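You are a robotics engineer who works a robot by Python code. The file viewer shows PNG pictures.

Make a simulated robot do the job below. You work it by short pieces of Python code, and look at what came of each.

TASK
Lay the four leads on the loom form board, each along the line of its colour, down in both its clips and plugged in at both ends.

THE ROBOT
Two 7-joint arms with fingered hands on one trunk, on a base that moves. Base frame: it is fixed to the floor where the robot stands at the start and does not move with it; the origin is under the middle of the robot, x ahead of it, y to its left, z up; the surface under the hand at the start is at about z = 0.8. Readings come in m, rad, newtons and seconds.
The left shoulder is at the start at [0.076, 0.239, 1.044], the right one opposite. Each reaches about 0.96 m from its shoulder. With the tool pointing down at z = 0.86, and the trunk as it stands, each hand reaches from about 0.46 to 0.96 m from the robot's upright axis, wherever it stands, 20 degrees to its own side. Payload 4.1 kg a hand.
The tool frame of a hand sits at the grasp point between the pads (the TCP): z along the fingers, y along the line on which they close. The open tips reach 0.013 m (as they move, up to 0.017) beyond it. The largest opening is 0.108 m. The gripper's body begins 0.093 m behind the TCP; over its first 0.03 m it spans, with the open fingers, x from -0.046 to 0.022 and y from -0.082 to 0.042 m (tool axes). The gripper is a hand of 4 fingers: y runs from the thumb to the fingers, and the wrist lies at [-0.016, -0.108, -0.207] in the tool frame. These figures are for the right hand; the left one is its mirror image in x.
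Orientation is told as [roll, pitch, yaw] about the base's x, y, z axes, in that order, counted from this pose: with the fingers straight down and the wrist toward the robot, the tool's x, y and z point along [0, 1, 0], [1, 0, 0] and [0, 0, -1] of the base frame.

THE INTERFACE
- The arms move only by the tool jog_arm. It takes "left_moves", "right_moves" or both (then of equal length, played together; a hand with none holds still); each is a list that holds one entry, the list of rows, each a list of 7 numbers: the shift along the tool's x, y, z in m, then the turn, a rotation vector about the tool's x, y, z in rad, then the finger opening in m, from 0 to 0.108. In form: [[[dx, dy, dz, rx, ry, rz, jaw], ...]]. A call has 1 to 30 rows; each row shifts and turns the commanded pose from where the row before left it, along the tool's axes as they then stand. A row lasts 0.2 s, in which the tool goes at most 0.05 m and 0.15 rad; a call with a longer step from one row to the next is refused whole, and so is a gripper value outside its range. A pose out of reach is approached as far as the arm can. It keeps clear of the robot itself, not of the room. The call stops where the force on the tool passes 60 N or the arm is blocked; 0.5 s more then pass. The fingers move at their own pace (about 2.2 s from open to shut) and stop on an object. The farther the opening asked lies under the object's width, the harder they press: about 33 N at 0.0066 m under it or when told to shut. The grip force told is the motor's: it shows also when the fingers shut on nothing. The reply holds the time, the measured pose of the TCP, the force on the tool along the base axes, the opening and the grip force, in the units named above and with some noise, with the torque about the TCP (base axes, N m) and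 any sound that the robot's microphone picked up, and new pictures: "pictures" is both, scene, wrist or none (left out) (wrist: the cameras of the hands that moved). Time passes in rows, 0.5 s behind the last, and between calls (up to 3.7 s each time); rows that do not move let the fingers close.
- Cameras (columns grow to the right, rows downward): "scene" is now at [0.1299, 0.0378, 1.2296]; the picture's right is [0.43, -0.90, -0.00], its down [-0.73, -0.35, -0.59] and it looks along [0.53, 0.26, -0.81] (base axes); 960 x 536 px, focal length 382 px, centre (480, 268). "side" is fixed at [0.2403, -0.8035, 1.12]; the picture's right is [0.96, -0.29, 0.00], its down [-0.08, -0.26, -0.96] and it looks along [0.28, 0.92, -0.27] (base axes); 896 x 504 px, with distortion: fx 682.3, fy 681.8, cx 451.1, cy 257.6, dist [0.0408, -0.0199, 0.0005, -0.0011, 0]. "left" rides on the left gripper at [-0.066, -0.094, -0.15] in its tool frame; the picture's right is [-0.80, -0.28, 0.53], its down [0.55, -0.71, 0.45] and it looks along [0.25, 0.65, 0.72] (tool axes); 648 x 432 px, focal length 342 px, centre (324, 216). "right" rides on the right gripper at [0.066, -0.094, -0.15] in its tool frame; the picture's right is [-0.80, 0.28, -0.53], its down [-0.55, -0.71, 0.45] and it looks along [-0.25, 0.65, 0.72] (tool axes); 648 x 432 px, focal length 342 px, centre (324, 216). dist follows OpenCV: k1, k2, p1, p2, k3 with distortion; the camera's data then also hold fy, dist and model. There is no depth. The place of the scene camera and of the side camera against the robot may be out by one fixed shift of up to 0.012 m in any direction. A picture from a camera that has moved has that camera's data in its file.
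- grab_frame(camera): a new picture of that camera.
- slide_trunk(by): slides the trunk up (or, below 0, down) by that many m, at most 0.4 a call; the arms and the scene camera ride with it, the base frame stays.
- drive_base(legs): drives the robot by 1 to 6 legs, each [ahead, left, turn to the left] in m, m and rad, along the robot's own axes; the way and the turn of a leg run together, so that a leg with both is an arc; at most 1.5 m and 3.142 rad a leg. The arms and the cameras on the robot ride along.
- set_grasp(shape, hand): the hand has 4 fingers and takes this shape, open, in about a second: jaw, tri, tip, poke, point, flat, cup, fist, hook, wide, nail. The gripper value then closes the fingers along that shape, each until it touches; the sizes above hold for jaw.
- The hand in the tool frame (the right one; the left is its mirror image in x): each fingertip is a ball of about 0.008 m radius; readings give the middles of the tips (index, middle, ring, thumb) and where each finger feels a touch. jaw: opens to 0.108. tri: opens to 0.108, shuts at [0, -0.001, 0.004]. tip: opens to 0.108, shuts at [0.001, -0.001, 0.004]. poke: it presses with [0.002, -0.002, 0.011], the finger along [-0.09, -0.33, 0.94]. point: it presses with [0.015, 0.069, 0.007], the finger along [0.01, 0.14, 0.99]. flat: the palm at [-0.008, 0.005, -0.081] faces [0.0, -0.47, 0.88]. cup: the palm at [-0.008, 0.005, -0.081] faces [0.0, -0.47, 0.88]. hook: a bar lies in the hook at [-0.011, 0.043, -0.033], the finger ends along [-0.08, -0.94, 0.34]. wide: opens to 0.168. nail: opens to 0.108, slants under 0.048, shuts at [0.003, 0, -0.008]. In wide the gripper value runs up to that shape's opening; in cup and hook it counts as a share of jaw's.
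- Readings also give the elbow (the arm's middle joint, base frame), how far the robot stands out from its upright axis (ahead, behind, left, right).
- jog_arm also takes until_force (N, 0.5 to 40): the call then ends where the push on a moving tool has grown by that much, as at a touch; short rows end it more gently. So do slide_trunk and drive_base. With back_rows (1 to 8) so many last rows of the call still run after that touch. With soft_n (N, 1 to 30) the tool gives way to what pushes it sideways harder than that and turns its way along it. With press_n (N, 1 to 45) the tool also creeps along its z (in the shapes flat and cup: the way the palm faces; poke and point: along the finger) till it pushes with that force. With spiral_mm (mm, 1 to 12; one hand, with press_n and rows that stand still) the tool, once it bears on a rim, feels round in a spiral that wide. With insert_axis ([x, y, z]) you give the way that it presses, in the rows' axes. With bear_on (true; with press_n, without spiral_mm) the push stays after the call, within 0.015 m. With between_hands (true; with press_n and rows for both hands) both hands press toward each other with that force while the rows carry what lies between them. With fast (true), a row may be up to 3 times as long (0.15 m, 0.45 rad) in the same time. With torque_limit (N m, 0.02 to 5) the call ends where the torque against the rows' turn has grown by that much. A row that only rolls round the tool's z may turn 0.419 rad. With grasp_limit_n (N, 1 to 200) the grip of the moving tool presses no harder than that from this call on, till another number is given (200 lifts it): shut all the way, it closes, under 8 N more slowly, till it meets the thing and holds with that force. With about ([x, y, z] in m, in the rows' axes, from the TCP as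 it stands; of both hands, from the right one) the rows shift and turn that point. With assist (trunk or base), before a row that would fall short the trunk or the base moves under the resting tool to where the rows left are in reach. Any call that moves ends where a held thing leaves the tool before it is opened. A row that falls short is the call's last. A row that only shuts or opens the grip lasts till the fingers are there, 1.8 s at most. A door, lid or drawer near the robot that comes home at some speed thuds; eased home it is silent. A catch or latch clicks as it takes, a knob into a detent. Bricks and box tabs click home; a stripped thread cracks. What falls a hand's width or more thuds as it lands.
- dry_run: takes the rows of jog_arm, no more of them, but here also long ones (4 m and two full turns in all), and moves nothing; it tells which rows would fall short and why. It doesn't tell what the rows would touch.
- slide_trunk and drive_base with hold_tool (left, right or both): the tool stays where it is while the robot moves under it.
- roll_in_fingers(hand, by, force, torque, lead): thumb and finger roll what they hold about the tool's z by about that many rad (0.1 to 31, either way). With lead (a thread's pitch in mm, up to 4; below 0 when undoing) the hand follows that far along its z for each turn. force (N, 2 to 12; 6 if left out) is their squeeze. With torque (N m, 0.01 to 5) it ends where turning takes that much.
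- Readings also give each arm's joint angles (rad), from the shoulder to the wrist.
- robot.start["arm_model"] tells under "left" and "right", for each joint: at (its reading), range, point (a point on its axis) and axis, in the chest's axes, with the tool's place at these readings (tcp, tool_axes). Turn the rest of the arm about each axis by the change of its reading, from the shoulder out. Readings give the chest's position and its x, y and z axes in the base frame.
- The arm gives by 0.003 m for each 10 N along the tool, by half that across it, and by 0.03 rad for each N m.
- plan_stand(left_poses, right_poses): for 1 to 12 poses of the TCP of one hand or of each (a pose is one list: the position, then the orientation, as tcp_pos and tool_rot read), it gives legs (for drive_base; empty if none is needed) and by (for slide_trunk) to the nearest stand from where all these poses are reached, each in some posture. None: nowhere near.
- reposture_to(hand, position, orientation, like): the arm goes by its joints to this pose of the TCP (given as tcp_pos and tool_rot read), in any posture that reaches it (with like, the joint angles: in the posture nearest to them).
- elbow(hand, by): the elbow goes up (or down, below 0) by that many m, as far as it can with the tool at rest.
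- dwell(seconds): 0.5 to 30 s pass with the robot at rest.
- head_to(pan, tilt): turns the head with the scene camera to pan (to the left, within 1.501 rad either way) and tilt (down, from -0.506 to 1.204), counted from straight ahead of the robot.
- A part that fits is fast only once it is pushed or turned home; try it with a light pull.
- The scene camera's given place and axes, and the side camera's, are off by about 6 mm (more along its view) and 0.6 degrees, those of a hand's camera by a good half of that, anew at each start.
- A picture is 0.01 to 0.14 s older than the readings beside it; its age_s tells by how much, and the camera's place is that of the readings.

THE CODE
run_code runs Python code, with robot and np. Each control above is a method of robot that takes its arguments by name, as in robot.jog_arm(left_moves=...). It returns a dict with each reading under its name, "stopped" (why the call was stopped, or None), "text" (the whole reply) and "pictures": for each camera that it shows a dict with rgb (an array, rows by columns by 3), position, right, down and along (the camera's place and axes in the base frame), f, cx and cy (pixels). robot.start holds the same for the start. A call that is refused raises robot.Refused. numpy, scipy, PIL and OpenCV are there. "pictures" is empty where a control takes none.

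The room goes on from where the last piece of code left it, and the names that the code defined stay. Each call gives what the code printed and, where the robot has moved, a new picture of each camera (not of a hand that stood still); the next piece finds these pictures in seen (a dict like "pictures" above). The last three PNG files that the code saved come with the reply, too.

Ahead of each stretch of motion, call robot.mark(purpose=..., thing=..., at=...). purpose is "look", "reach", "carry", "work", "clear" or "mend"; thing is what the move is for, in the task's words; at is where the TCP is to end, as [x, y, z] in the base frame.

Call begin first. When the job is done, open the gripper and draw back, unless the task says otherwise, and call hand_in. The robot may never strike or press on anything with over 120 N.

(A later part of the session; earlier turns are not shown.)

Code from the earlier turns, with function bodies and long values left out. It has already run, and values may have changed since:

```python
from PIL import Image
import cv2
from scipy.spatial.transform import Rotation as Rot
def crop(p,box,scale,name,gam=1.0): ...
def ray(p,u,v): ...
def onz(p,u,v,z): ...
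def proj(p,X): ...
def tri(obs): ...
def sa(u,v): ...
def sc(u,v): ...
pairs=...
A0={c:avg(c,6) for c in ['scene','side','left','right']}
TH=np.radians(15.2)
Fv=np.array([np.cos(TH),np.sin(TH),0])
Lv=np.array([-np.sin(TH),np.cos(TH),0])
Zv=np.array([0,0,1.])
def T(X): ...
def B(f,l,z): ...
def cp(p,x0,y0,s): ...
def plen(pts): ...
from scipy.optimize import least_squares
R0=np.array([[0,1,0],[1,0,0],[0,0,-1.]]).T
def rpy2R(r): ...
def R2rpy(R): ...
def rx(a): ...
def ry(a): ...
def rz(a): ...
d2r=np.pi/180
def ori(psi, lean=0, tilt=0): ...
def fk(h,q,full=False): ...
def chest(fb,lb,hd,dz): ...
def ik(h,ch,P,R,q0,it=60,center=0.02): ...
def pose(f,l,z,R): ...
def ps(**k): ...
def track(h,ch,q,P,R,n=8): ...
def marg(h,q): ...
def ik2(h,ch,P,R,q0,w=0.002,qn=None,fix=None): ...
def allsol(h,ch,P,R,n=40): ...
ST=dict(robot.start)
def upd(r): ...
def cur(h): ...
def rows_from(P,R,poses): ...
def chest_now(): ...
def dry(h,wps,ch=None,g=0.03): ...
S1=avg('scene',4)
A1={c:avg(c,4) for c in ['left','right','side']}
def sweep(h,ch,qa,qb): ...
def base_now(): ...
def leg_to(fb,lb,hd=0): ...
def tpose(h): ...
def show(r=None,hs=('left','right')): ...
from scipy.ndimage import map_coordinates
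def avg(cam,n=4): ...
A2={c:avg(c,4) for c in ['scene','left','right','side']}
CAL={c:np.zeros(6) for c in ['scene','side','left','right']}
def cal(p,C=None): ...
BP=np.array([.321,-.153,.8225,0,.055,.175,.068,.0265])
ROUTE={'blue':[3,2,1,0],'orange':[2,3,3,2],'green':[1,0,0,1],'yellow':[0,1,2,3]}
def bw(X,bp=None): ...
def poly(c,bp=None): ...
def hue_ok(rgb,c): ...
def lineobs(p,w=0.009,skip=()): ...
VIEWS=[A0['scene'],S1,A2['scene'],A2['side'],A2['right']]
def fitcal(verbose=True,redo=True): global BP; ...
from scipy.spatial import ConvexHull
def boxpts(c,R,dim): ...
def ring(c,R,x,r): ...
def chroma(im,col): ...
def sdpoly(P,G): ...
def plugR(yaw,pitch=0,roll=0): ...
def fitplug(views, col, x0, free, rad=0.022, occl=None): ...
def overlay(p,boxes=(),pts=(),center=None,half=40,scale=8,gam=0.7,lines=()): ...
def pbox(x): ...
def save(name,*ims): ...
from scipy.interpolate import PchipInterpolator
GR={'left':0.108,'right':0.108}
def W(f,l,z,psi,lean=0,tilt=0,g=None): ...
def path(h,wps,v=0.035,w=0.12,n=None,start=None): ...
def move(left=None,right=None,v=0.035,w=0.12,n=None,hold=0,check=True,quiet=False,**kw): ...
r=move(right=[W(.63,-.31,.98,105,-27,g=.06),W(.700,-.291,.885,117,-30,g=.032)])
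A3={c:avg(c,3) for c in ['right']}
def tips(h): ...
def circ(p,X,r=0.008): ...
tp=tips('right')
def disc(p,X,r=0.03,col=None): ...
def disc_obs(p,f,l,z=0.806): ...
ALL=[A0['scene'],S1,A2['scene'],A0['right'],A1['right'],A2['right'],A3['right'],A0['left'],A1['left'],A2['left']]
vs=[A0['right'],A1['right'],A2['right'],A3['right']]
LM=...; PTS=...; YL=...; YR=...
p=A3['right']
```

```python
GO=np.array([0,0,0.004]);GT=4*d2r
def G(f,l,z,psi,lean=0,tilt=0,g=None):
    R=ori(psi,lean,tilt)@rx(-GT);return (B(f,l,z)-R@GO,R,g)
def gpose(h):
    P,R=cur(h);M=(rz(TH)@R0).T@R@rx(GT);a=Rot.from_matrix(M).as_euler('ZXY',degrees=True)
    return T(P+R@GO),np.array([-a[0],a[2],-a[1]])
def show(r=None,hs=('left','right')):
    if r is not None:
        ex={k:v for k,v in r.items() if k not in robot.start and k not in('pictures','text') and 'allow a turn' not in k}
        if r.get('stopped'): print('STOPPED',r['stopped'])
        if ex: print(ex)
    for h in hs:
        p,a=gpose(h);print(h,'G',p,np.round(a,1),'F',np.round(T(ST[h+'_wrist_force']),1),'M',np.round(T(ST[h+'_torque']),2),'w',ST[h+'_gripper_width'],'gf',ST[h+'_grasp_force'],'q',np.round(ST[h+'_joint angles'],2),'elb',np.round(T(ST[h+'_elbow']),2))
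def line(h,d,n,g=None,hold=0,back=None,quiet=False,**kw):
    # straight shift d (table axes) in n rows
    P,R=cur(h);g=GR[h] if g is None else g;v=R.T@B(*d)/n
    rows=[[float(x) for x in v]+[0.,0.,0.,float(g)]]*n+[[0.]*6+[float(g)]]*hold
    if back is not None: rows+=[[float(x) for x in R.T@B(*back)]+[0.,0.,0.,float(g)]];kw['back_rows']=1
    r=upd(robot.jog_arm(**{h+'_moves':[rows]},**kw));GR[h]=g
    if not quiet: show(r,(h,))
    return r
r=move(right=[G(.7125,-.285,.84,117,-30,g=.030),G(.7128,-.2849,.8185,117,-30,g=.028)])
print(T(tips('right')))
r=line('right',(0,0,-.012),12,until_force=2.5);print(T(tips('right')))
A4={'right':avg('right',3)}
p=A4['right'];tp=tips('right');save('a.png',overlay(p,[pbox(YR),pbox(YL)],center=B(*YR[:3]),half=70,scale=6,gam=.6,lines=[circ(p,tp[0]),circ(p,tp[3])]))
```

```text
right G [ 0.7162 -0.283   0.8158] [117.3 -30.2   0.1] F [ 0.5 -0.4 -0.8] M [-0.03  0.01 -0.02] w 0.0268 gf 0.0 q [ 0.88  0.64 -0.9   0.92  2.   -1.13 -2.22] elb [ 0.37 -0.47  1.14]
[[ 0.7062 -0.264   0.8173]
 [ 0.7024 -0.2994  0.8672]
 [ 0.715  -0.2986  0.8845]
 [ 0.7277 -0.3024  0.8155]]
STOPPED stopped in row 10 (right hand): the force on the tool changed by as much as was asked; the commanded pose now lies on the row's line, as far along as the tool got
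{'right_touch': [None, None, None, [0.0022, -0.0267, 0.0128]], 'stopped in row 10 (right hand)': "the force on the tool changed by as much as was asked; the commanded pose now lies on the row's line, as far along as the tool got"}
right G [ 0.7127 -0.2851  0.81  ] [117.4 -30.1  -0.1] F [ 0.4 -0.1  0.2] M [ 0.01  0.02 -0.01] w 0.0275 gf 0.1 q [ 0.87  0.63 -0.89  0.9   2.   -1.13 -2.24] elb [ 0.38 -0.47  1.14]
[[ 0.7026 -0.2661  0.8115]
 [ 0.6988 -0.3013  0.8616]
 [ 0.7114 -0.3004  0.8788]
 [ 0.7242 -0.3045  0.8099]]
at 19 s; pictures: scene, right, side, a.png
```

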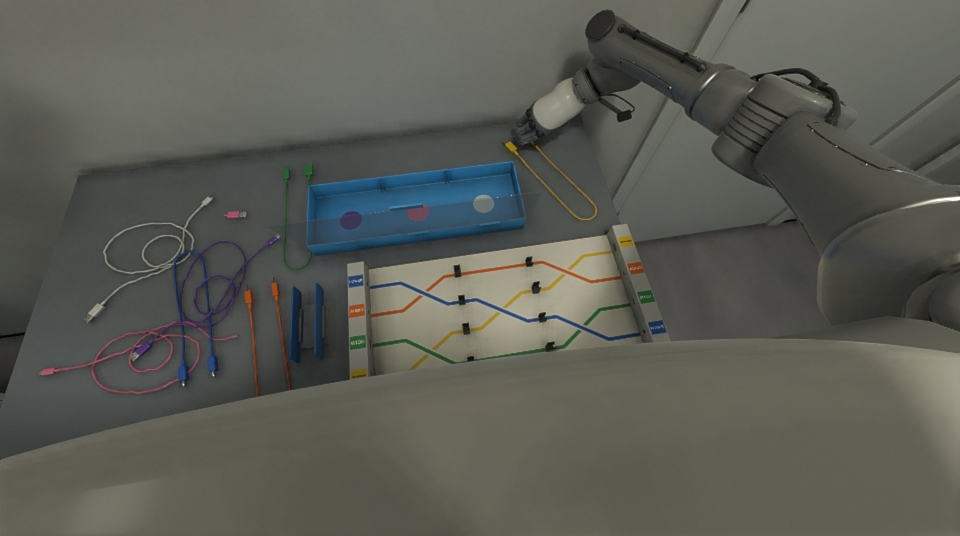

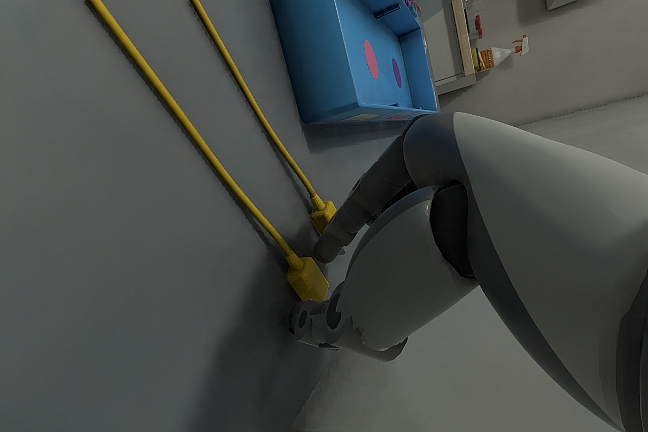

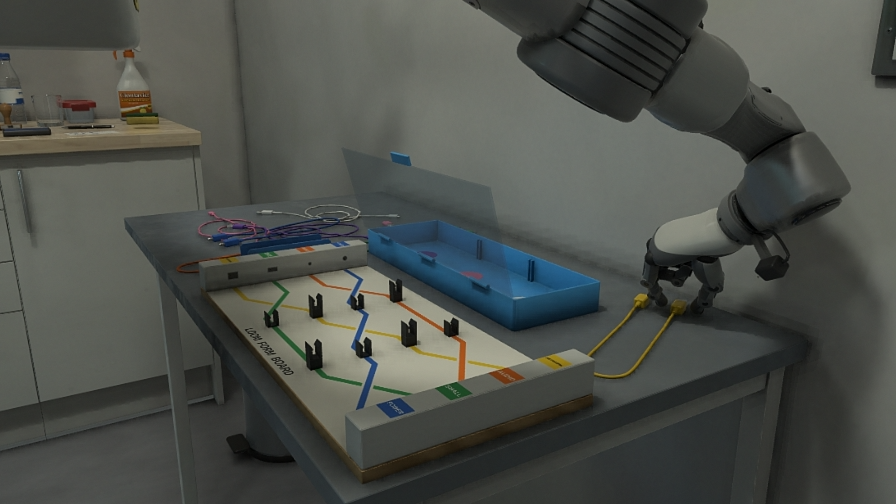

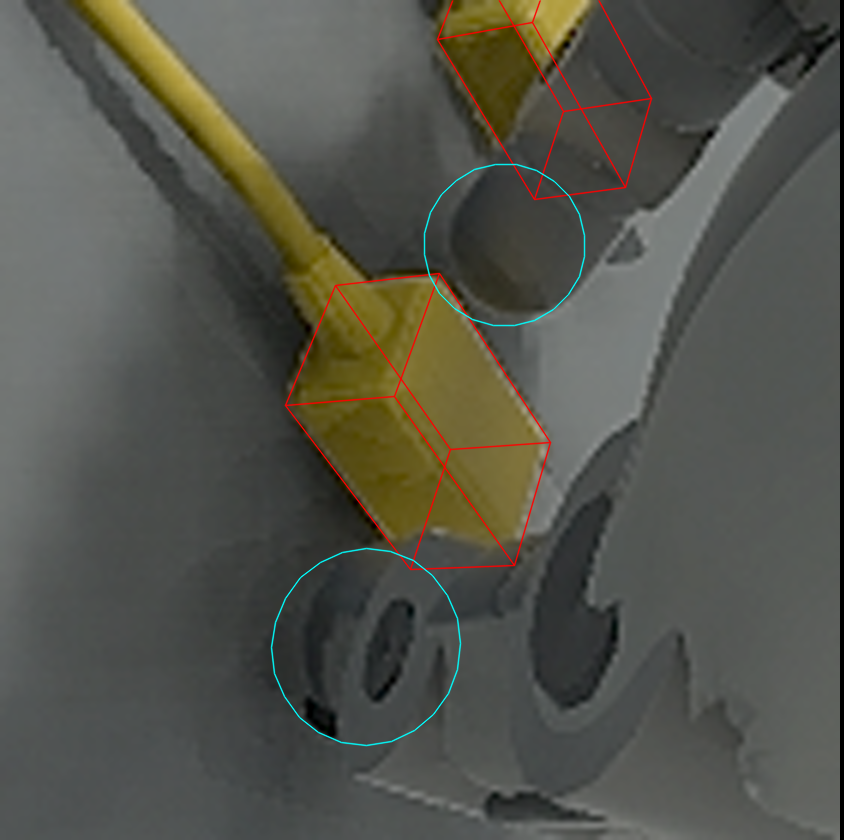

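```python
P,R=cur('right');print('touch',T(P+R@np.array(ST['right_touch'][3])))
r=line('right',(0,0,0.0004),1,g=0.007,hold=3)
print(ST['right_fingertips'],T(tips('right')))
A5={'right':avg('right',3)}
p=A5['right'];tp=tips('right');save('a.png',overlay(p,[pbox(YR)],center=B(*YR[:3]),half=60,scale=6,gam=.5,lines=[circ(p,tp[0]),circ(p,tp[3])]))
```

```text
touch [ 0.7277 -0.3066  0.7998]
{'left_mean force': [0.39, -0.07, 0.18], 'right_mean force': [0.09, 0.08, 0.53], 'right_touch': [[0.0021, 0.0067, 0.0044], None, None, [0.0005, -0.0081, 0.0032]]}
right G [ 0.7125 -0.2846  0.8102] [117.3 -30.2  -0. ] F [-0.5 -0.1 -0.5] M [ 0.02 -0.04  0.01] w 0.0131 gf 13.6 q [ 0.87  0.63 -0.89  0.9   2.   -1.13 -2.23] elb [ 0.37 -0.47  1.14]
[[0.0018, 0.0124, 0.0041], [-0.0091, -0.0042, -0.0618], [-0.027, -0.0067, -0.0702], [0.0005, -0.0136, 0.0028]] [[ 0.7051 -0.2745  0.8099]
 [ 0.6943 -0.3039  0.8712]
 [ 0.7057 -0.3014  0.8873]
 [ 0.7183 -0.297   0.8101]]
at 21 s; pictures: scene, right, side, a.png
```

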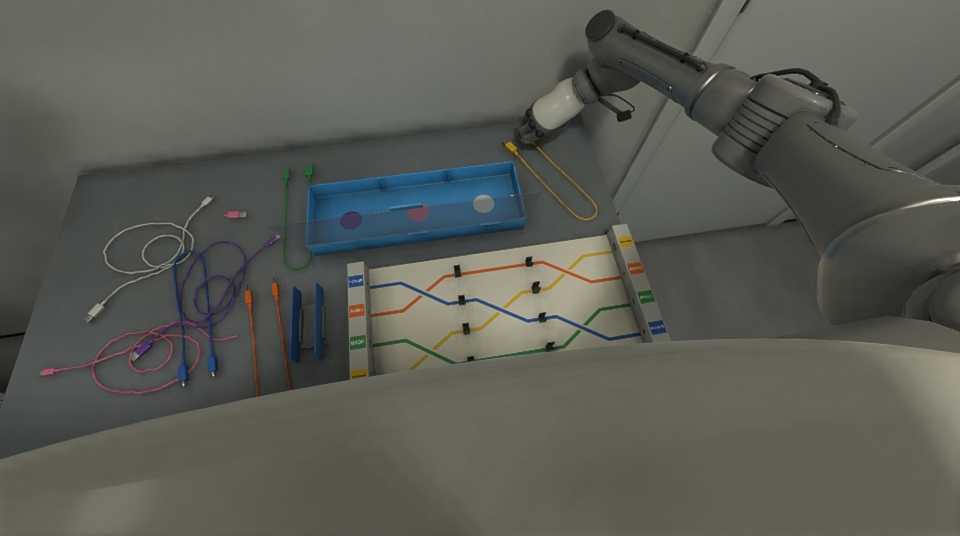

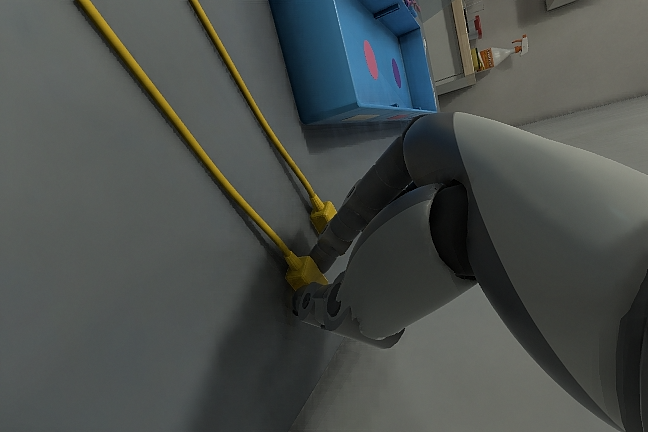

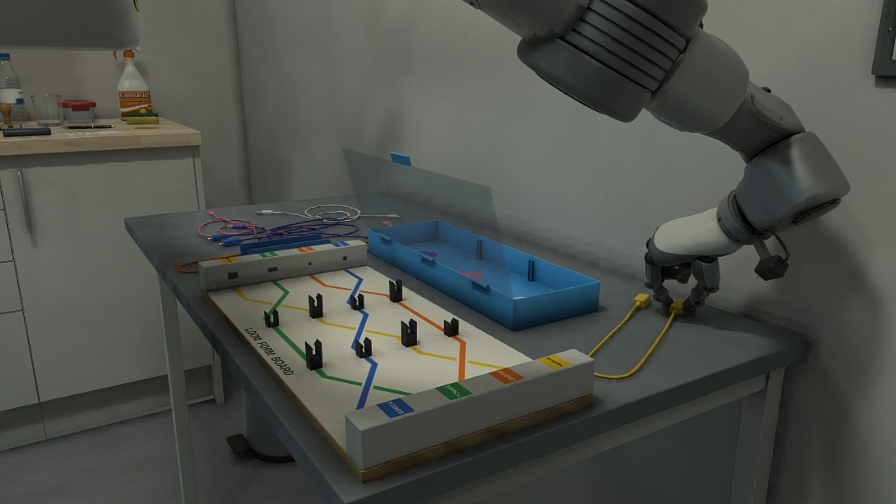

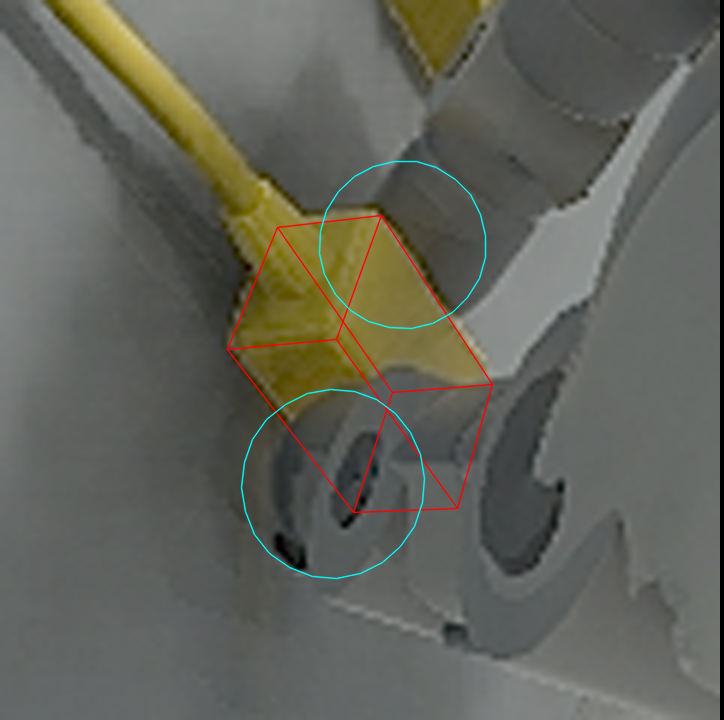

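```python
import inspect
ZP={'YR':.806,'YL':.806}
def fitcal(verbose=True,redo=True):
    global BP
    if redo:
        for p in VIEWS:
            if not p.get('keep'): p['obs']=lineobs(p,p.get('w',0.010),p.get('skip',()))
    cams=list(CAL);names=sorted({n for n,*_ in PTS})
    X0=[tri([(cal(p),u,v) for n,p,u,v in PTS if n==m])[0] for m in names]
    nv=len(VIEWS)
    for p in VIEWS:
        if p['obs']:
            pp=dict(p,position=np.zeros(3),right=[1,0,0],down=[0,1,0],along=[0,0,1]);p['und']=np.array([ray(pp,*o[2])[1] for o in p['obs']])
            p['idx']=np.array([list(ROUTE).index(c)*8+i for c,i,_,_ in p['obs']])
    def f(x,ret=False):
        bp=x[:8];C={c:x[8+6*i:14+6*i] for i,c in enumerate(cams)};res=[];per=[];pv=x[32:32+6*nv].reshape(-1,6);XX=x[32+6*nv:].reshape(-1,3)
        Q={};PL=bw(np.vstack([poly(c,bp) for c in ROUTE]),bp)
        for p,e in zip(VIEWS,pv):
            C2=dict(C);C2[p['cam']]=C[p['cam']]+e;q=cal(p,C2);Q[id(p)]=q;r=[]
            if p['obs']:
                d=p['und']@np.array([q['right'],q['down'],q['along']]);N=np.cross(PL[p['idx']]-q['position'],PL[p['idx']+1]-q['position']);N/=np.linalg.norm(N,axis=1)[:,None]
                r=(d*N).sum(1)*q['f'];res.append(r/0.4)
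            per.append(np.round(np.median(np.abs(r)),2) if len(r) else None)
        rp=[]
        for n,p,u,v in PTS:
            q=Q.get(id(p)) or cal(p,C);rp.append(proj(q,XX[names.index(n)])-[u,v])
        if rp: res.append(np.ravel(rp)/0.4)
        res=np.concatenate(res);res=np.sign(res)*np.sqrt(2*(np.sqrt(1+res**2)-1))
        pri=np.concatenate([C[c]/([.008]*3+[.008]*3 if c in('scene','side') else [.0025]*3+[.004]*3) for c in cams]+[(pv/([.0004]*3+[.001]*3)).ravel()]+[[(XX[names.index(n)][2]-z)/.0004 for n,z in ZP.items() if n in names]]+[[(bp[2]-BZ[0])/BZ[1]]])
        if ret: return per,dict(zip(names,XX)),np.array(rp),pv
        return np.r_[res,pri]
    x0=np.r_[BP,np.concatenate([CAL[c] for c in cams]),np.zeros(6*nv),np.ravel(X0)]
    s=least_squares(f,x0,x_scale=0.001,max_nfev=20);BP=s.x[:8].copy()
    for i,c in enumerate(cams): CAL[c]=s.x[8+6*i:14+6*i].copy()
    per,LM,rp,pv=f(s.x,True);sd=np.sqrt(np.diag(np.linalg.inv(s.jac.T@s.jac)))
    if verbose:
        print('n/res',[(len(p['obs']),float(x)) for p,x in zip(VIEWS,per) if x is not None]);print('BP',BP,'sd',sd[:4])
        for c in cams: print(c,CAL[c])
        if len(rp): print('pt rms %.2f max %.2f'%(np.sqrt((rp**2).mean()),np.abs(rp).max()),'pv max',np.abs(pv).max(0))
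    return LM
BZ=[.812,.003]
LM=fitcal();YR[:3]=T(LM['YR']);YL[:3]=T(LM['YL']);print(YR,YL)
def inb(X): return (np.array(X)-B(*BP[:3]))@rz(TH+BP[3])
for k in ['Lblock far top in','Rblock far top in','Rblock far top out','lab power L','lab net R','lab net']:
    a,b=pairs[k];_,u,v=sa(*a);_,u2,v2=sc(*b);X,e=tri([(cal(A0['scene']),u,v),(cal(A2['side']),u2,v2)]);print(k,inb(X),np.round(e,4))
def rectify(p,o,ex,ey,xr,yr,res=.0002,gam=.7):
    q=cal(p);xs=np.arange(*xr,res);ys=np.arange(*yr,res);XX,YY=np.meshgrid(xs,ys)
    X=np.array(o)+XX[...,None]*np.array(ex)+YY[...,None]*np.array(ey);uv=proj(q,bw(X.reshape(-1,3))).reshape(*XX.shape,2).astype(np.float32)
    a=cv2.remap(p['rgb'],uv[...,0],uv[...,1],cv2.INTER_CUBIC);return (255*(a/255.)**gam).astype(np.uint8)
def face(p,side,yf,res=.0002):
    a=rectify(p,[0,side*yf,0],[1,0,0],[0,0,-1],(-.125,.125),(-.045,.01),res)
    for i in range(4): cv2.drawMarker(a,(int((.125+(i-1.5)*BP[4])/res),int((.045-SZ)/res)),(255,0,0),cv2.MARKER_CROSS,16,1)
    cv2.line(a,(0,int(.045/res)),(60,int(.045/res)),(255,0,0));cv2.line(a,(600,int(.045/res)),(660,int(.045/res)),(255,0,0));cv2.line(a,(1190,int(.045/res)),(1250,int(.045/res)),(255,0,0));return a
SZ=.018
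Image.fromarray(np.vstack([face(A0['scene'],-1,.2325),face(A2['scene'],-1,.2325),face(A2['side'],1,.2325),face(A2['right'],1,.2325)])).save('a.png')
```

```text
n/res [(309, 0.04), (289, 0.04), (259, 0.03), (187, 0.04), (125, 0.04)]
BP [ 0.3225 -0.1516  0.8114  0.0015  0.0546  0.1748  0.068   0.026 ] sd [0.0007 0.0007 0.0006 0.0018]
scene [-0.0004  0.007   0.0131  0.008   0.003   0.0005]
side [-0.0041  0.007  -0.0005 -0.0041  0.0041 -0.0028]
left [ 0. -0. -0.  0. -0.  0.]
right [0.0004 0.0024 0.0001 0.0004 0.0037 0.0048]
pt rms 0.18 max 0.89 pv max [0.0002 0.0003 0.0001 0.0006 0.0005 0.0005]
[ 0.7137 -0.2843  0.8059 27.0422  0.      0.      0.0249  0.014   0.0113] [ 0.6918 -0.2417  0.8062 27.3603  0.      0.      0.0248  0.0139  0.0112]
Lblock far top in [0.1186 0.2312 0.0357] [0.0004 0.0004]
Rblock far top in [ 0.1187 -0.2333  0.0348] [0.0007 0.0007]
Rblock far top out [ 0.1186 -0.2612  0.0355] [0.0003 0.0003]
lab power L [0.0819 0.2464 0.0365] [0.0001 0.0001]
lab net R [ 0.0825 -0.2481  0.0357] [0.0003 0.0003]
lab net [-0.0823  0.2465  0.0358] [0.0001 0.0001]
at 21 s; pictures: a.png
```

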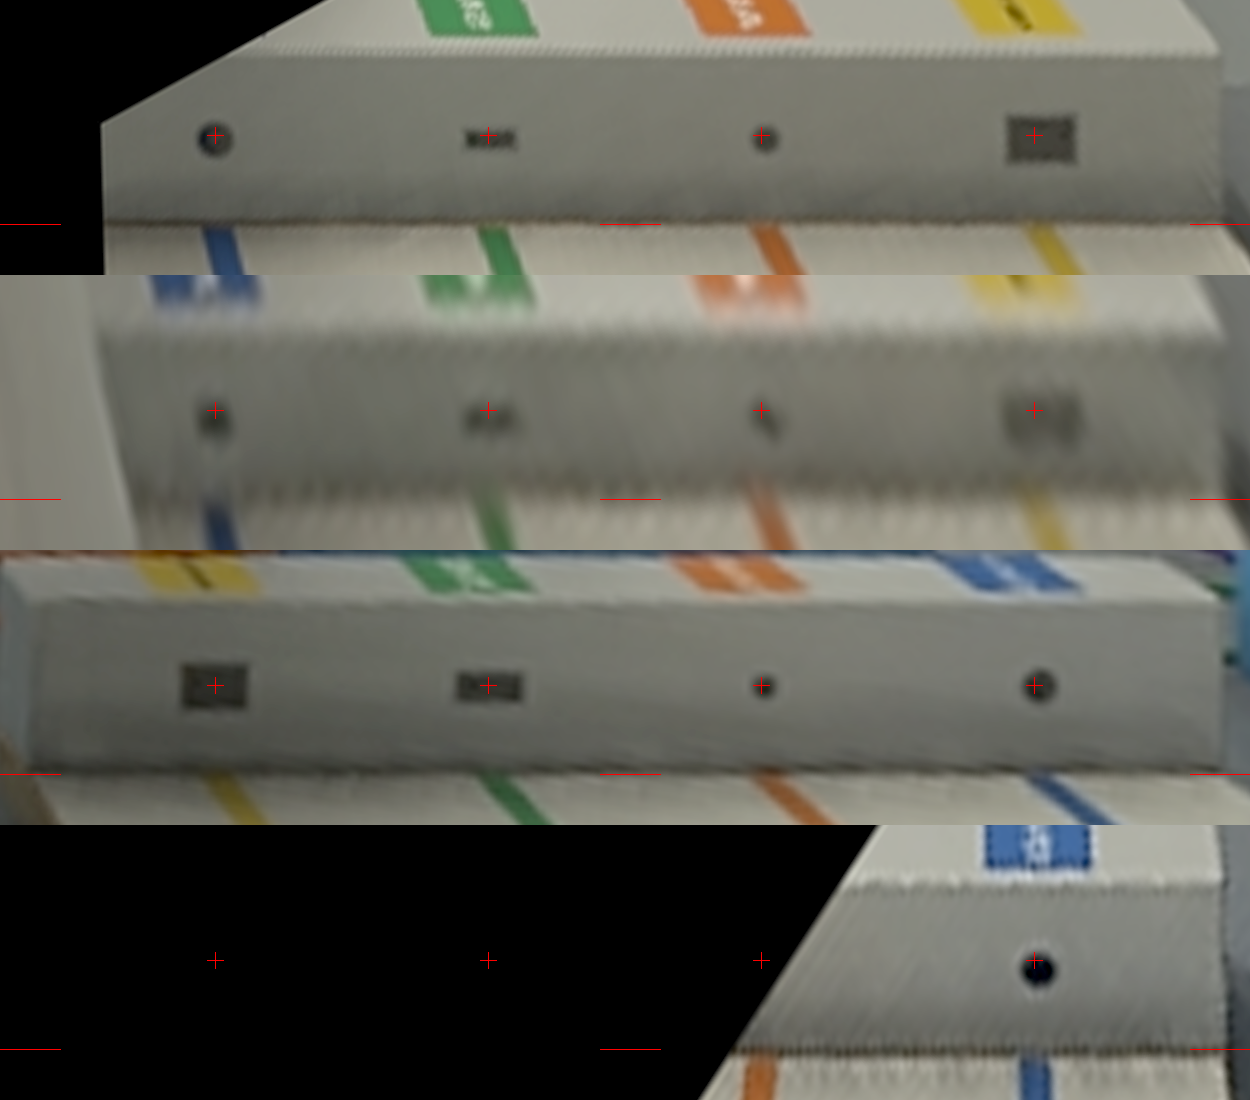

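```python
HS=np.array([[0,.015,.003,.008],[0,-.015,.003,.008],[.005,.034,-.04,.014],[.005,.028,-.085,.018],[-.012,0.003,-.11,.04],[-.014,-.04,-.14,.04],[-.015,-.075,-.165,.042],[-.016,-.108,-.207,.06],[.066,-.094,-.15,.028],[-.005,-.04,-.04,.016],[-.005,-.06,-.09,.022],[-.028,.022,-.055,.023]])
def spheres(h,P,R):
    s=HS.copy()
    if h=='left': s[:,0]*=-1
    return T(P+s[:,:3]@R.T),s[:,3]
def dbox(X,lo,hi): return np.linalg.norm(np.maximum(0,np.maximum(np.array(lo)-X,X-np.array(hi))),axis=-1)
def dlid(X):
    o=np.array([.489,0,.842]);u=np.array([.452,0,.980])-o;Lh=np.linalg.norm(u);u/=Lh;n=np.array([u[2],0,-u[0]])
    Y=np.stack([(X-o)@u,X[...,1],(X-o)@n],-1)
    return np.minimum(dbox(Y,[0,-.232,-.002],[Lh,.189,.002]),dbox(Y,[0,-.048,-.003],[Lh+.016,.006,.003]))
def clear(X,r):
    d={'lid':dlid(X),'box':dbox(X,[.488,-.232,.8],[.627,.187,.842]),'wall':.772-X[:,0],'Lblk':dbox(X,[.2,.080,.8],[.442,.111,.847]),'Rblk':dbox(X,[.2,-.415,.8],[.442,-.384,.847]),'div':dbox(X,[.27,.12,.8],[.43,.215,.845]),'sw':dbox(X,[.75,-.52,1.09],[.78,-.42,1.19])}
    return {k:float((v-r).min()) for k,v in d.items()}
def poses_of(h,rows,start=None):
    P,R=cur(h) if start is None else start;out=[]
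    for x in rows: P=P+R@np.array(x[:3]);R=R@Rot.from_rotvec(x[3:6]).as_matrix();out.append((P,R))
    return out
def checkpath(h,wps,start=None,ch=None,q=None,arm=True,lim=0.05):
    ps_=poses_of(h,path(h,wps,start=start),start);m={};ch=ch or chest_now();q=np.array(ST[h+'_joint angles']) if q is None else q
    for P,R in ps_:
        X,r=spheres(h,P,R)
        if arm:
            q,e,pts=ik2(h,ch,P,R,q,w=.003);s=np.linspace(0,1,6)[:,None];X=np.vstack([X,pts[3]*s+pts[5]*(1-s)]);r=np.r_[r,.05+.025*s[:,0]]
        for k,v in clear(X,r).items(): m[k]=min(m.get(k,9),v)
    print(h,len(ps_),'rows; clearance',{k:round(v,3) for k,v in m.items() if v<lim},'q',np.round(q,2));return q
def sock(side,row): return T(bw([(row-1.5)*.055+.0003,side*.2323-.0008,.0172]))
print(sock(-1,3),sock(1,0))
sk=sock(-1,3)
wp=[G(.70,-.29,.86,117,-30),G(.60,-.335,.93,90,-30),G(.45,-.36,.92,30,-30),G(sk[0],-.352,.87,0,-30),G(sk[0],-.348,sk[2]+.004,0,-30)]
checkpath('right',wp)
robot.mark(purpose="carry",thing="yellow lead",at=[float(x) for x in B(sk[0],-.372,.835)])
r=move(right=wp,hold=2);print(ST['right_fingertips'])
A6={'right':avg('right',3)}
```

```text
[ 0.4057 -0.3846  0.8286] [0.24   0.0798 0.8286]
right 23 rows; clearance {'lid': 0.049, 'box': 0.048, 'wall': 0.023, 'Rblk': 0.027, 'sw': 0.028} q [-0.23  0.35 -0.64  2.12 -0.65 -1.38  0.47]
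{'left_mean force': [0.01, 0.03, -0.12], 'right_mean force': [-0.11, 0.19, 0.05], 'right_touch': [[0.0008, 0.0063, 0.0029], None, None, [-0.0006, -0.0075, 0.0031]]}
right G [ 0.4058 -0.3462  0.8335] [ -0.2 -30.   -0. ] F [0.3 0.  0. ] M [-0.01 -0.01  0.02] w 0.0136 gf 14.3 q [-0.16  0.47 -0.75  2.14 -0.6  -1.47  0.6 ] elb [ 0.02 -0.46  0.96]
[[0.0013, 0.0127, 0.0043], [-0.0088, -0.0032, -0.0647], [-0.0274, -0.0051, -0.0711], [0.0005, -0.0136, 0.0028]]
at 26 s; pictures: scene, right, side
```

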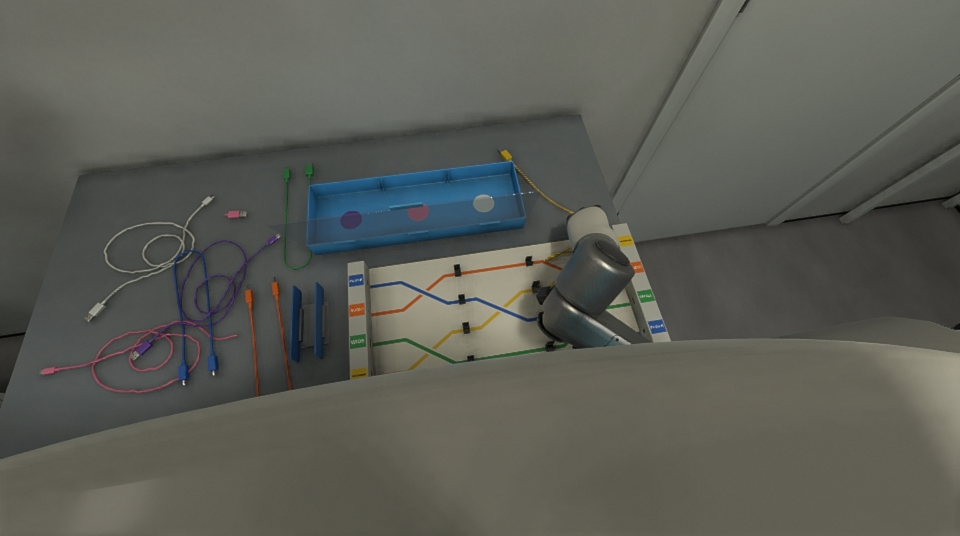

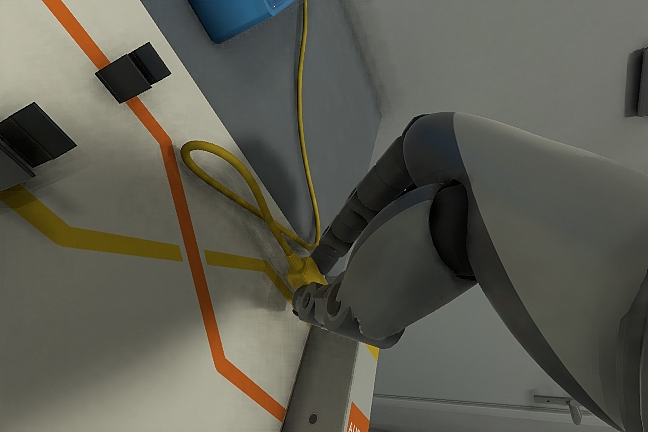

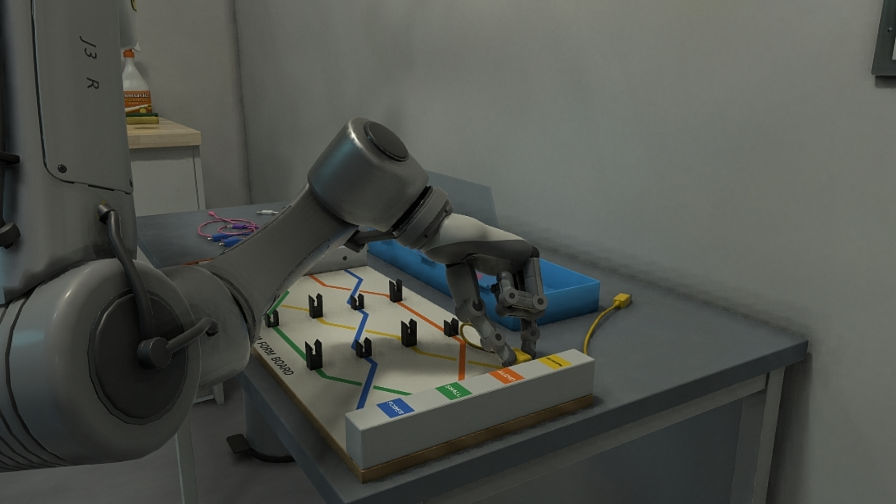

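```python
A6['side']=avg('side',3);A6['right']['skip']=()
VIEWS.append(A6['right']);LM=fitcal();print(sock(-1,3))
p=A6['right']
gp,ga=gpose('right')
# plug as it lay relative to the grasp frame
x=np.array([gp[0],gp[1]-.0012,gp[2]-.0042,-90,0,0,.0249,.0142,.0116])
a=overlay(p,[pbox(x)],center=B(*x[:3]),half=40,scale=10,gam=.5);b=overlay(A6['side'],[pbox(x)],center=B(*x[:3]),half=25,scale=16,gam=.6);save('a.png',a,b)
Image.fromarray(face(p,-1,.2331)).save('b.png');print(x)
```

```text
n/res [(308, 0.05), (288, 0.04), (259, 0.04), (187, 0.04), (125, 0.04), (44, 0.09)]
BP [ 0.3231 -0.1524  0.8119  0.0012  0.0545  0.1748  0.068   0.0259] sd [0.0005 0.0005 0.0005 0.0017]
scene [0.0006 0.0057 0.0133 0.0072 0.0028 0.0009]
side [-0.0032  0.0066 -0.0004 -0.0042  0.0041 -0.0022]
left [ 0.  0. -0.  0.  0.  0.]
right [-0.0009  0.0034 -0.0001  0.0017  0.0064  0.0054]
pt rms 0.18 max 0.92 pv max [0.0005 0.0003 0.0002 0.0004 0.0008 0.0007]
[ 0.4062 -0.3854  0.8291]
[  0.4058  -0.3474   0.8293 -90.       0.       0.       0.0249   0.0142   0.0116]
at 26 s; pictures: a.png, b.png
```

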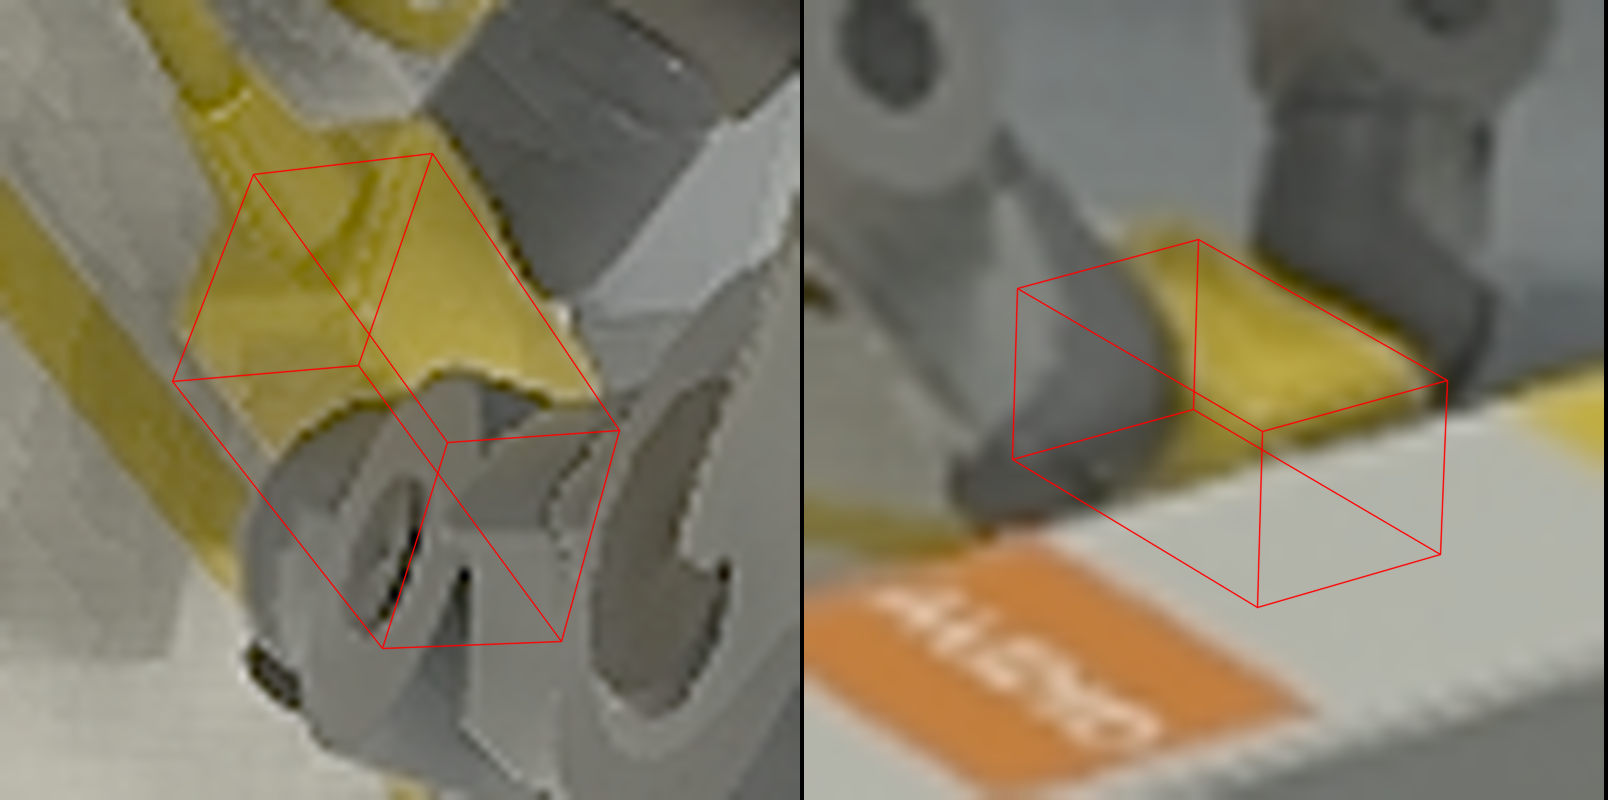

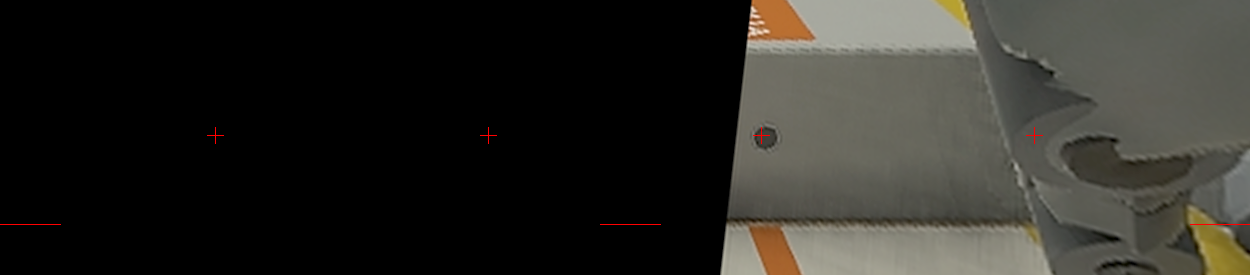

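```python
def rbox_sd(q,x,Gp,rr=.0012,boot=(.0036,.0025,.011)):
    c=B(*x[:3]);R=plugR(*x[3:6]);k=q['f']/((c-q['position'])@q['along'])
    d=sdpoly(proj(q,boxpts(c,R,np.array(x[6:9])-2*rr)),Gp)
    # true distance outside the hull, minus the rounding
    Pp=proj(q,boxpts(c,R,np.array(x[6:9])-2*rr));hv=Pp[ConvexHull(Pp).vertices];dd=np.full(len(Gp),1e9)
    for a,b in zip(hv,np.roll(hv,-1,0)):
        t=np.clip((Gp-a)@(b-a)/((b-a)@(b-a)),0,1);dd=np.minimum(dd,np.linalg.norm(Gp-a-t[:,None]*(b-a),axis=1))
    d=np.where(d>0,dd,d)-rr*k
    return np.minimum(d,sdpoly(proj(q,np.vstack([ring(c,R,-x[6]/2,boot[0]),ring(c,R,-x[6]/2-boot[2],boot[1])])),Gp))
def contour(p,col,x,rad=.021,excl=None,up=4):
    q=cal(p);c=B(*x[:3]);uv=proj(q,c);k=q['f']*rad/((c-q['position'])@q['along']);x0,y0=int(uv[0]-k-4),int(uv[1]-k-4);n=int(2*k+8)
    im=cv2.copyMakeBorder(p['rgb'],200,200,200,200,cv2.BORDER_REPLICATE)[y0+200:y0+200+n,x0+200:x0+200+n]
    ch=cv2.resize(chroma(im,col).astype(np.float32),None,fx=up,fy=up,interpolation=cv2.INTER_CUBIC)
    lo=np.percentile(ch,20);hi=np.median(ch[ch>(lo+np.percentile(ch,97))/2]);m=(ch>(lo+hi)/2).astype(np.uint8)
    cs=np.vstack([c_[:,0] for c_ in cv2.findContours(m,cv2.RETR_EXTERNAL,cv2.CHAIN_APPROX_NONE)[0]])[::3]
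    Gp=(cs+.5)/up-.5+[x0,y0];Gp=Gp[np.linalg.norm(Gp-uv,axis=1)<k]
    if excl is not None: Gp=Gp[[cv2.pointPolygonTest(np.float32(excl),(float(a),float(b)),False)<0 for a,b in Gp]]
    return Gp
def fit2(views,col,x0,sig,excl=None,rad=.021,boot=(.0036,.0025,.011),rr=.0012,tol=5):
    x0=np.array(x0,float);sig=np.array(sig,float);free=np.where(sig>0)[0];data=[]
    for p in views:
        Gp=contour(p,col,x0,rad,excl if excl is not None else p.get('excl'));q=cal(p);Gp=Gp[np.abs(rbox_sd(q,x0,Gp,rr,boot))<tol];data.append((q,Gp));p['cont']=Gp
    def f(y):
        x=x0.copy();x[free]+=y*sig[free];r=np.concatenate([rbox_sd(q,x,Gp,rr,boot) for q,Gp in data])/.6
        return np.r_[np.sign(r)*np.sqrt(np.log1p(r*r))*.5,y]
    s=least_squares(f,np.full(len(free),1e-3),diff_step=None,max_nfev=60);x=x0.copy();x[free]+=s.x*sig[free]
    sd=np.zeros(9);sd[free]=np.sqrt(np.diag(np.linalg.inv(s.jac.T@s.jac)))*sig[free];return x,sd
def ov2(p,x,half=36,scale=7,gam=.55,boot=(.0036,.0025,.011),**k):
    c=B(*x[:3]);R=plugR(*x[3:6]);cl=lambda r:np.vstack([r,r[:1]])
    a=overlay(p,[pbox(x)],center=c,half=half,scale=scale,gam=gam,lines=[cl(ring(c,R,-x[6]/2,boot[0])),cl(ring(c,R,-x[6]/2-boot[2],boot[1]))],**k);x0,y0,s=p['last']
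    for u,v in p.get('cont',[]): cv2.circle(a,(int((u-x0+.5)*s),int((v-y0+.5)*s)),1,(255,255,255),-1)
    return a
print({k:T(v) for k,v in LM.items()})
YR[:3]=T(LM['YR']);YR[6:9]=[.025,.0148,.012]
A4['right']['excl']=[(300,300),(335,296),(335,330),(300,330)]
x4,sd=fit2([A3['right'],A4['right']],'yellow',YR,[.003,.003,.001,3,0,0,.002,.001,.001]);print(x4,sd)
EXR=[(290,290),(298,283),(312,280),(330,282),(345,330),(290,330)]
x5,sd=fit2([A5['right']],'yellow',x4,[.003,.003,.0003,5,2,4,0,0,0],excl=EXR);print(x5,sd)
x[6:9]=x4[6:9];x6,sd=fit2([A6['right']],'yellow',x,[.0007,.004,.0007,5,5,5,0,0,0],excl=EXR,tol=7);print(x6,sd)
save('a.png',ov2(A4['right'],x4),ov2(A5['right'],x5),ov2(A6['right'],x6))
```

```text
{'YL': array([ 0.6921, -0.2424,  0.8062]), 'YR': array([ 0.7139, -0.285 ,  0.806 ]), 'purple': array([0.561 , 0.1128, 0.8036])}
[ 0.7139 -0.2845  0.8052 26.2552  0.      0.      0.025   0.0143  0.0117] [0.0002 0.0003 0.0002 0.389  0.     0.     0.0003 0.0002 0.0002]
[ 0.7129 -0.2841  0.8053 29.0295 -0.5202 -0.2273  0.025   0.0143  0.0117] [0.0003 0.0005 0.0003 1.5704 1.4151 2.262  0.     0.     0.    ]
[  0.4066  -0.3446   0.8301 -91.2075  -1.1892   2.0017   0.025    0.0143   0.0117] [0.0005 0.0007 0.0004 2.8735 2.5546 2.4206 0.     0.     0.    ]
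at 26 s; pictures: a.png
```

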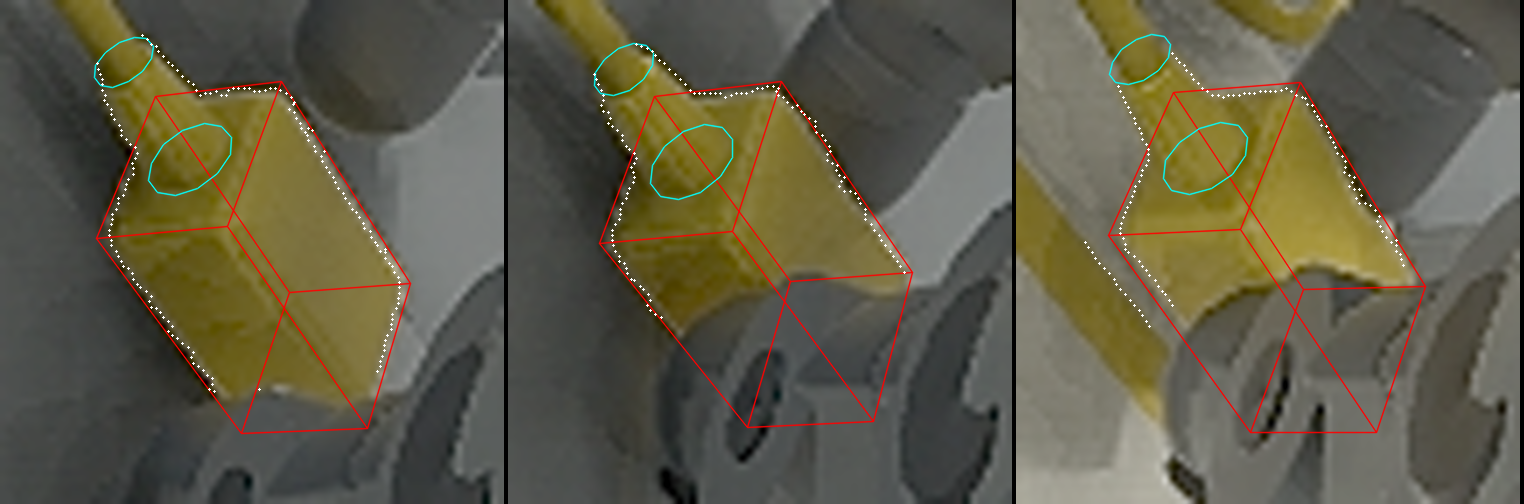

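```python
robot.mark(purpose="work",thing="yellow lead's plug into the right NETWORK socket",at=[float(x) for x in B(.4058,-.374,.836)])
r=line('right',(0,-.030,0),15,until_force=5);print(ST['right_fingertips'])
```

```text
STOPPED stopped in row 10 (right hand): the force on the tool changed by as much as was asked; the commanded pose now lies on the row's line, as far along as the tool got
{'right_touch': [[0.0006, 0.0067, 0.004], None, None, [0.0003, -0.0078, 0.0026]], 'stopped in row 10 (right hand)': "the force on the tool changed by as much as was asked; the commanded pose now lies on the row's line, as far along as the tool got"}
right G [ 0.4046 -0.3615  0.8339] [ -0.4 -30.1  -0.1] F [-0.5  1.5 -0.2] M [ 0.02 -0.01 -0.02] w 0.0104 gf 22.9 q [-0.18  0.49 -0.72  2.15 -0.58 -1.45  0.6 ] elb [ 0.02 -0.47  0.97]
[[0.0006, 0.0107, 0.0045], [-0.0088, -0.0032, -0.0647], [-0.0274, -0.0051, -0.0711], [0.0005, -0.0136, 0.0028]]
at 29 s; pictures: scene, right, side
```

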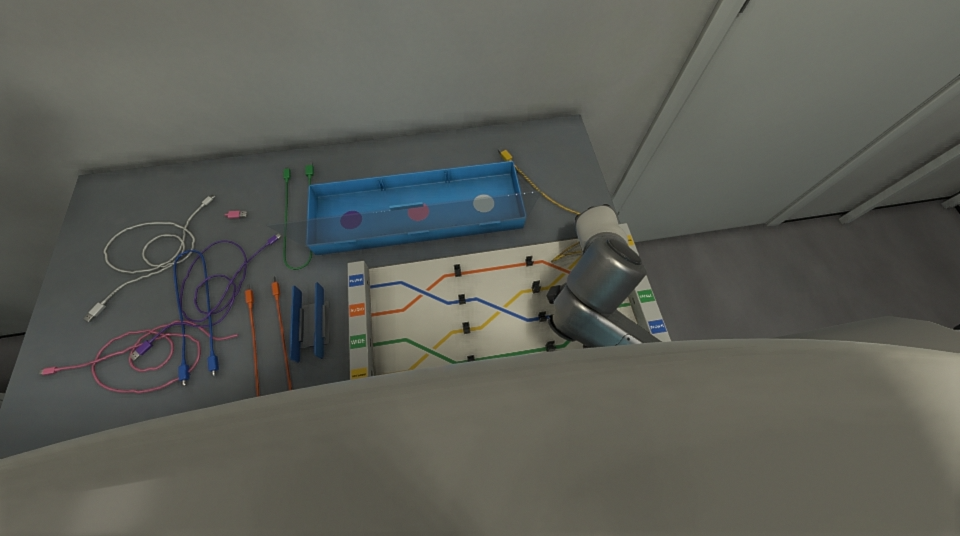

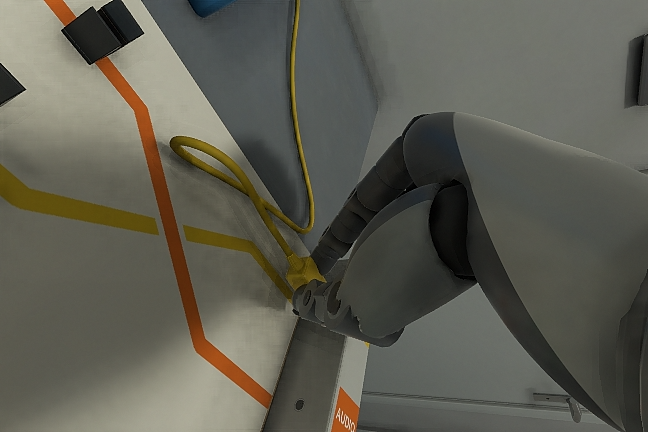

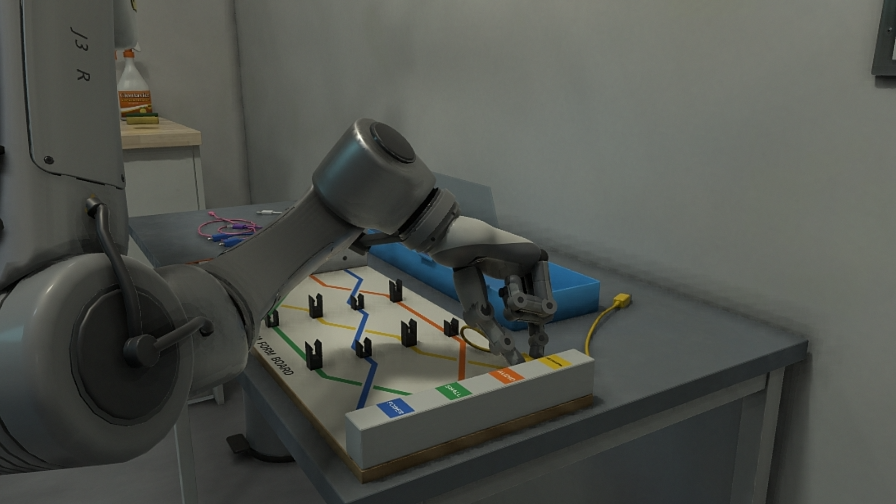

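```python
A7={'right':avg('right',3)};p=A7['right'];VIEWS.append(p);LM=fitcal();print(sock(-1,3))
gp,ga=gpose('right');x=np.array([gp[0],gp[1]+.0016,gp[2]-.0042,-90,0,0,*x4[6:9]])
x7,sd=fit2([p],'yellow',x,[.0007,.004,.001,5,5,5,0,0,0],excl=EXR,tol=4);print(x7,sd)
def nose(x,n=.012): return T(B(*x[:3])+plugR(*x[3:6])[:,0]*(x[6]/2+n))
print('nose',nose(x7));save('a.png',ov2(p,x7,scale=9))
```

```text
n/res [(310, 0.05), (290, 0.04), (260, 0.04), (188, 0.04), (127, 0.04), (44, 0.08), (45, 0.1)]
BP [ 0.323  -0.1526  0.812   0.0017  0.0546  0.1748  0.068   0.0259] sd [0.0005 0.0005 0.0005 0.0017]
scene [0.0007 0.0058 0.0131 0.0071 0.0027 0.0004]
side [-0.0028  0.0065 -0.0007 -0.0043  0.0036 -0.0023]
left [-0. -0. -0.  0. -0.  0.]
right [-0.0007  0.0034 -0.0004  0.0018  0.0062  0.0053]
pt rms 0.19 max 0.90 pv max [0.0006 0.0003 0.0004 0.0005 0.0009 0.0006]
[ 0.4062 -0.3855  0.8292]
[  0.4048  -0.3581   0.8299 -89.011   -4.1007   0.4453   0.025    0.0143   0.0117] [0.0006 0.0007 0.0005 2.3568 2.0316 2.2477 0.     0.     0.    ]
nose [ 0.4053 -0.3825  0.8282]
at 29 s; pictures: a.png
```

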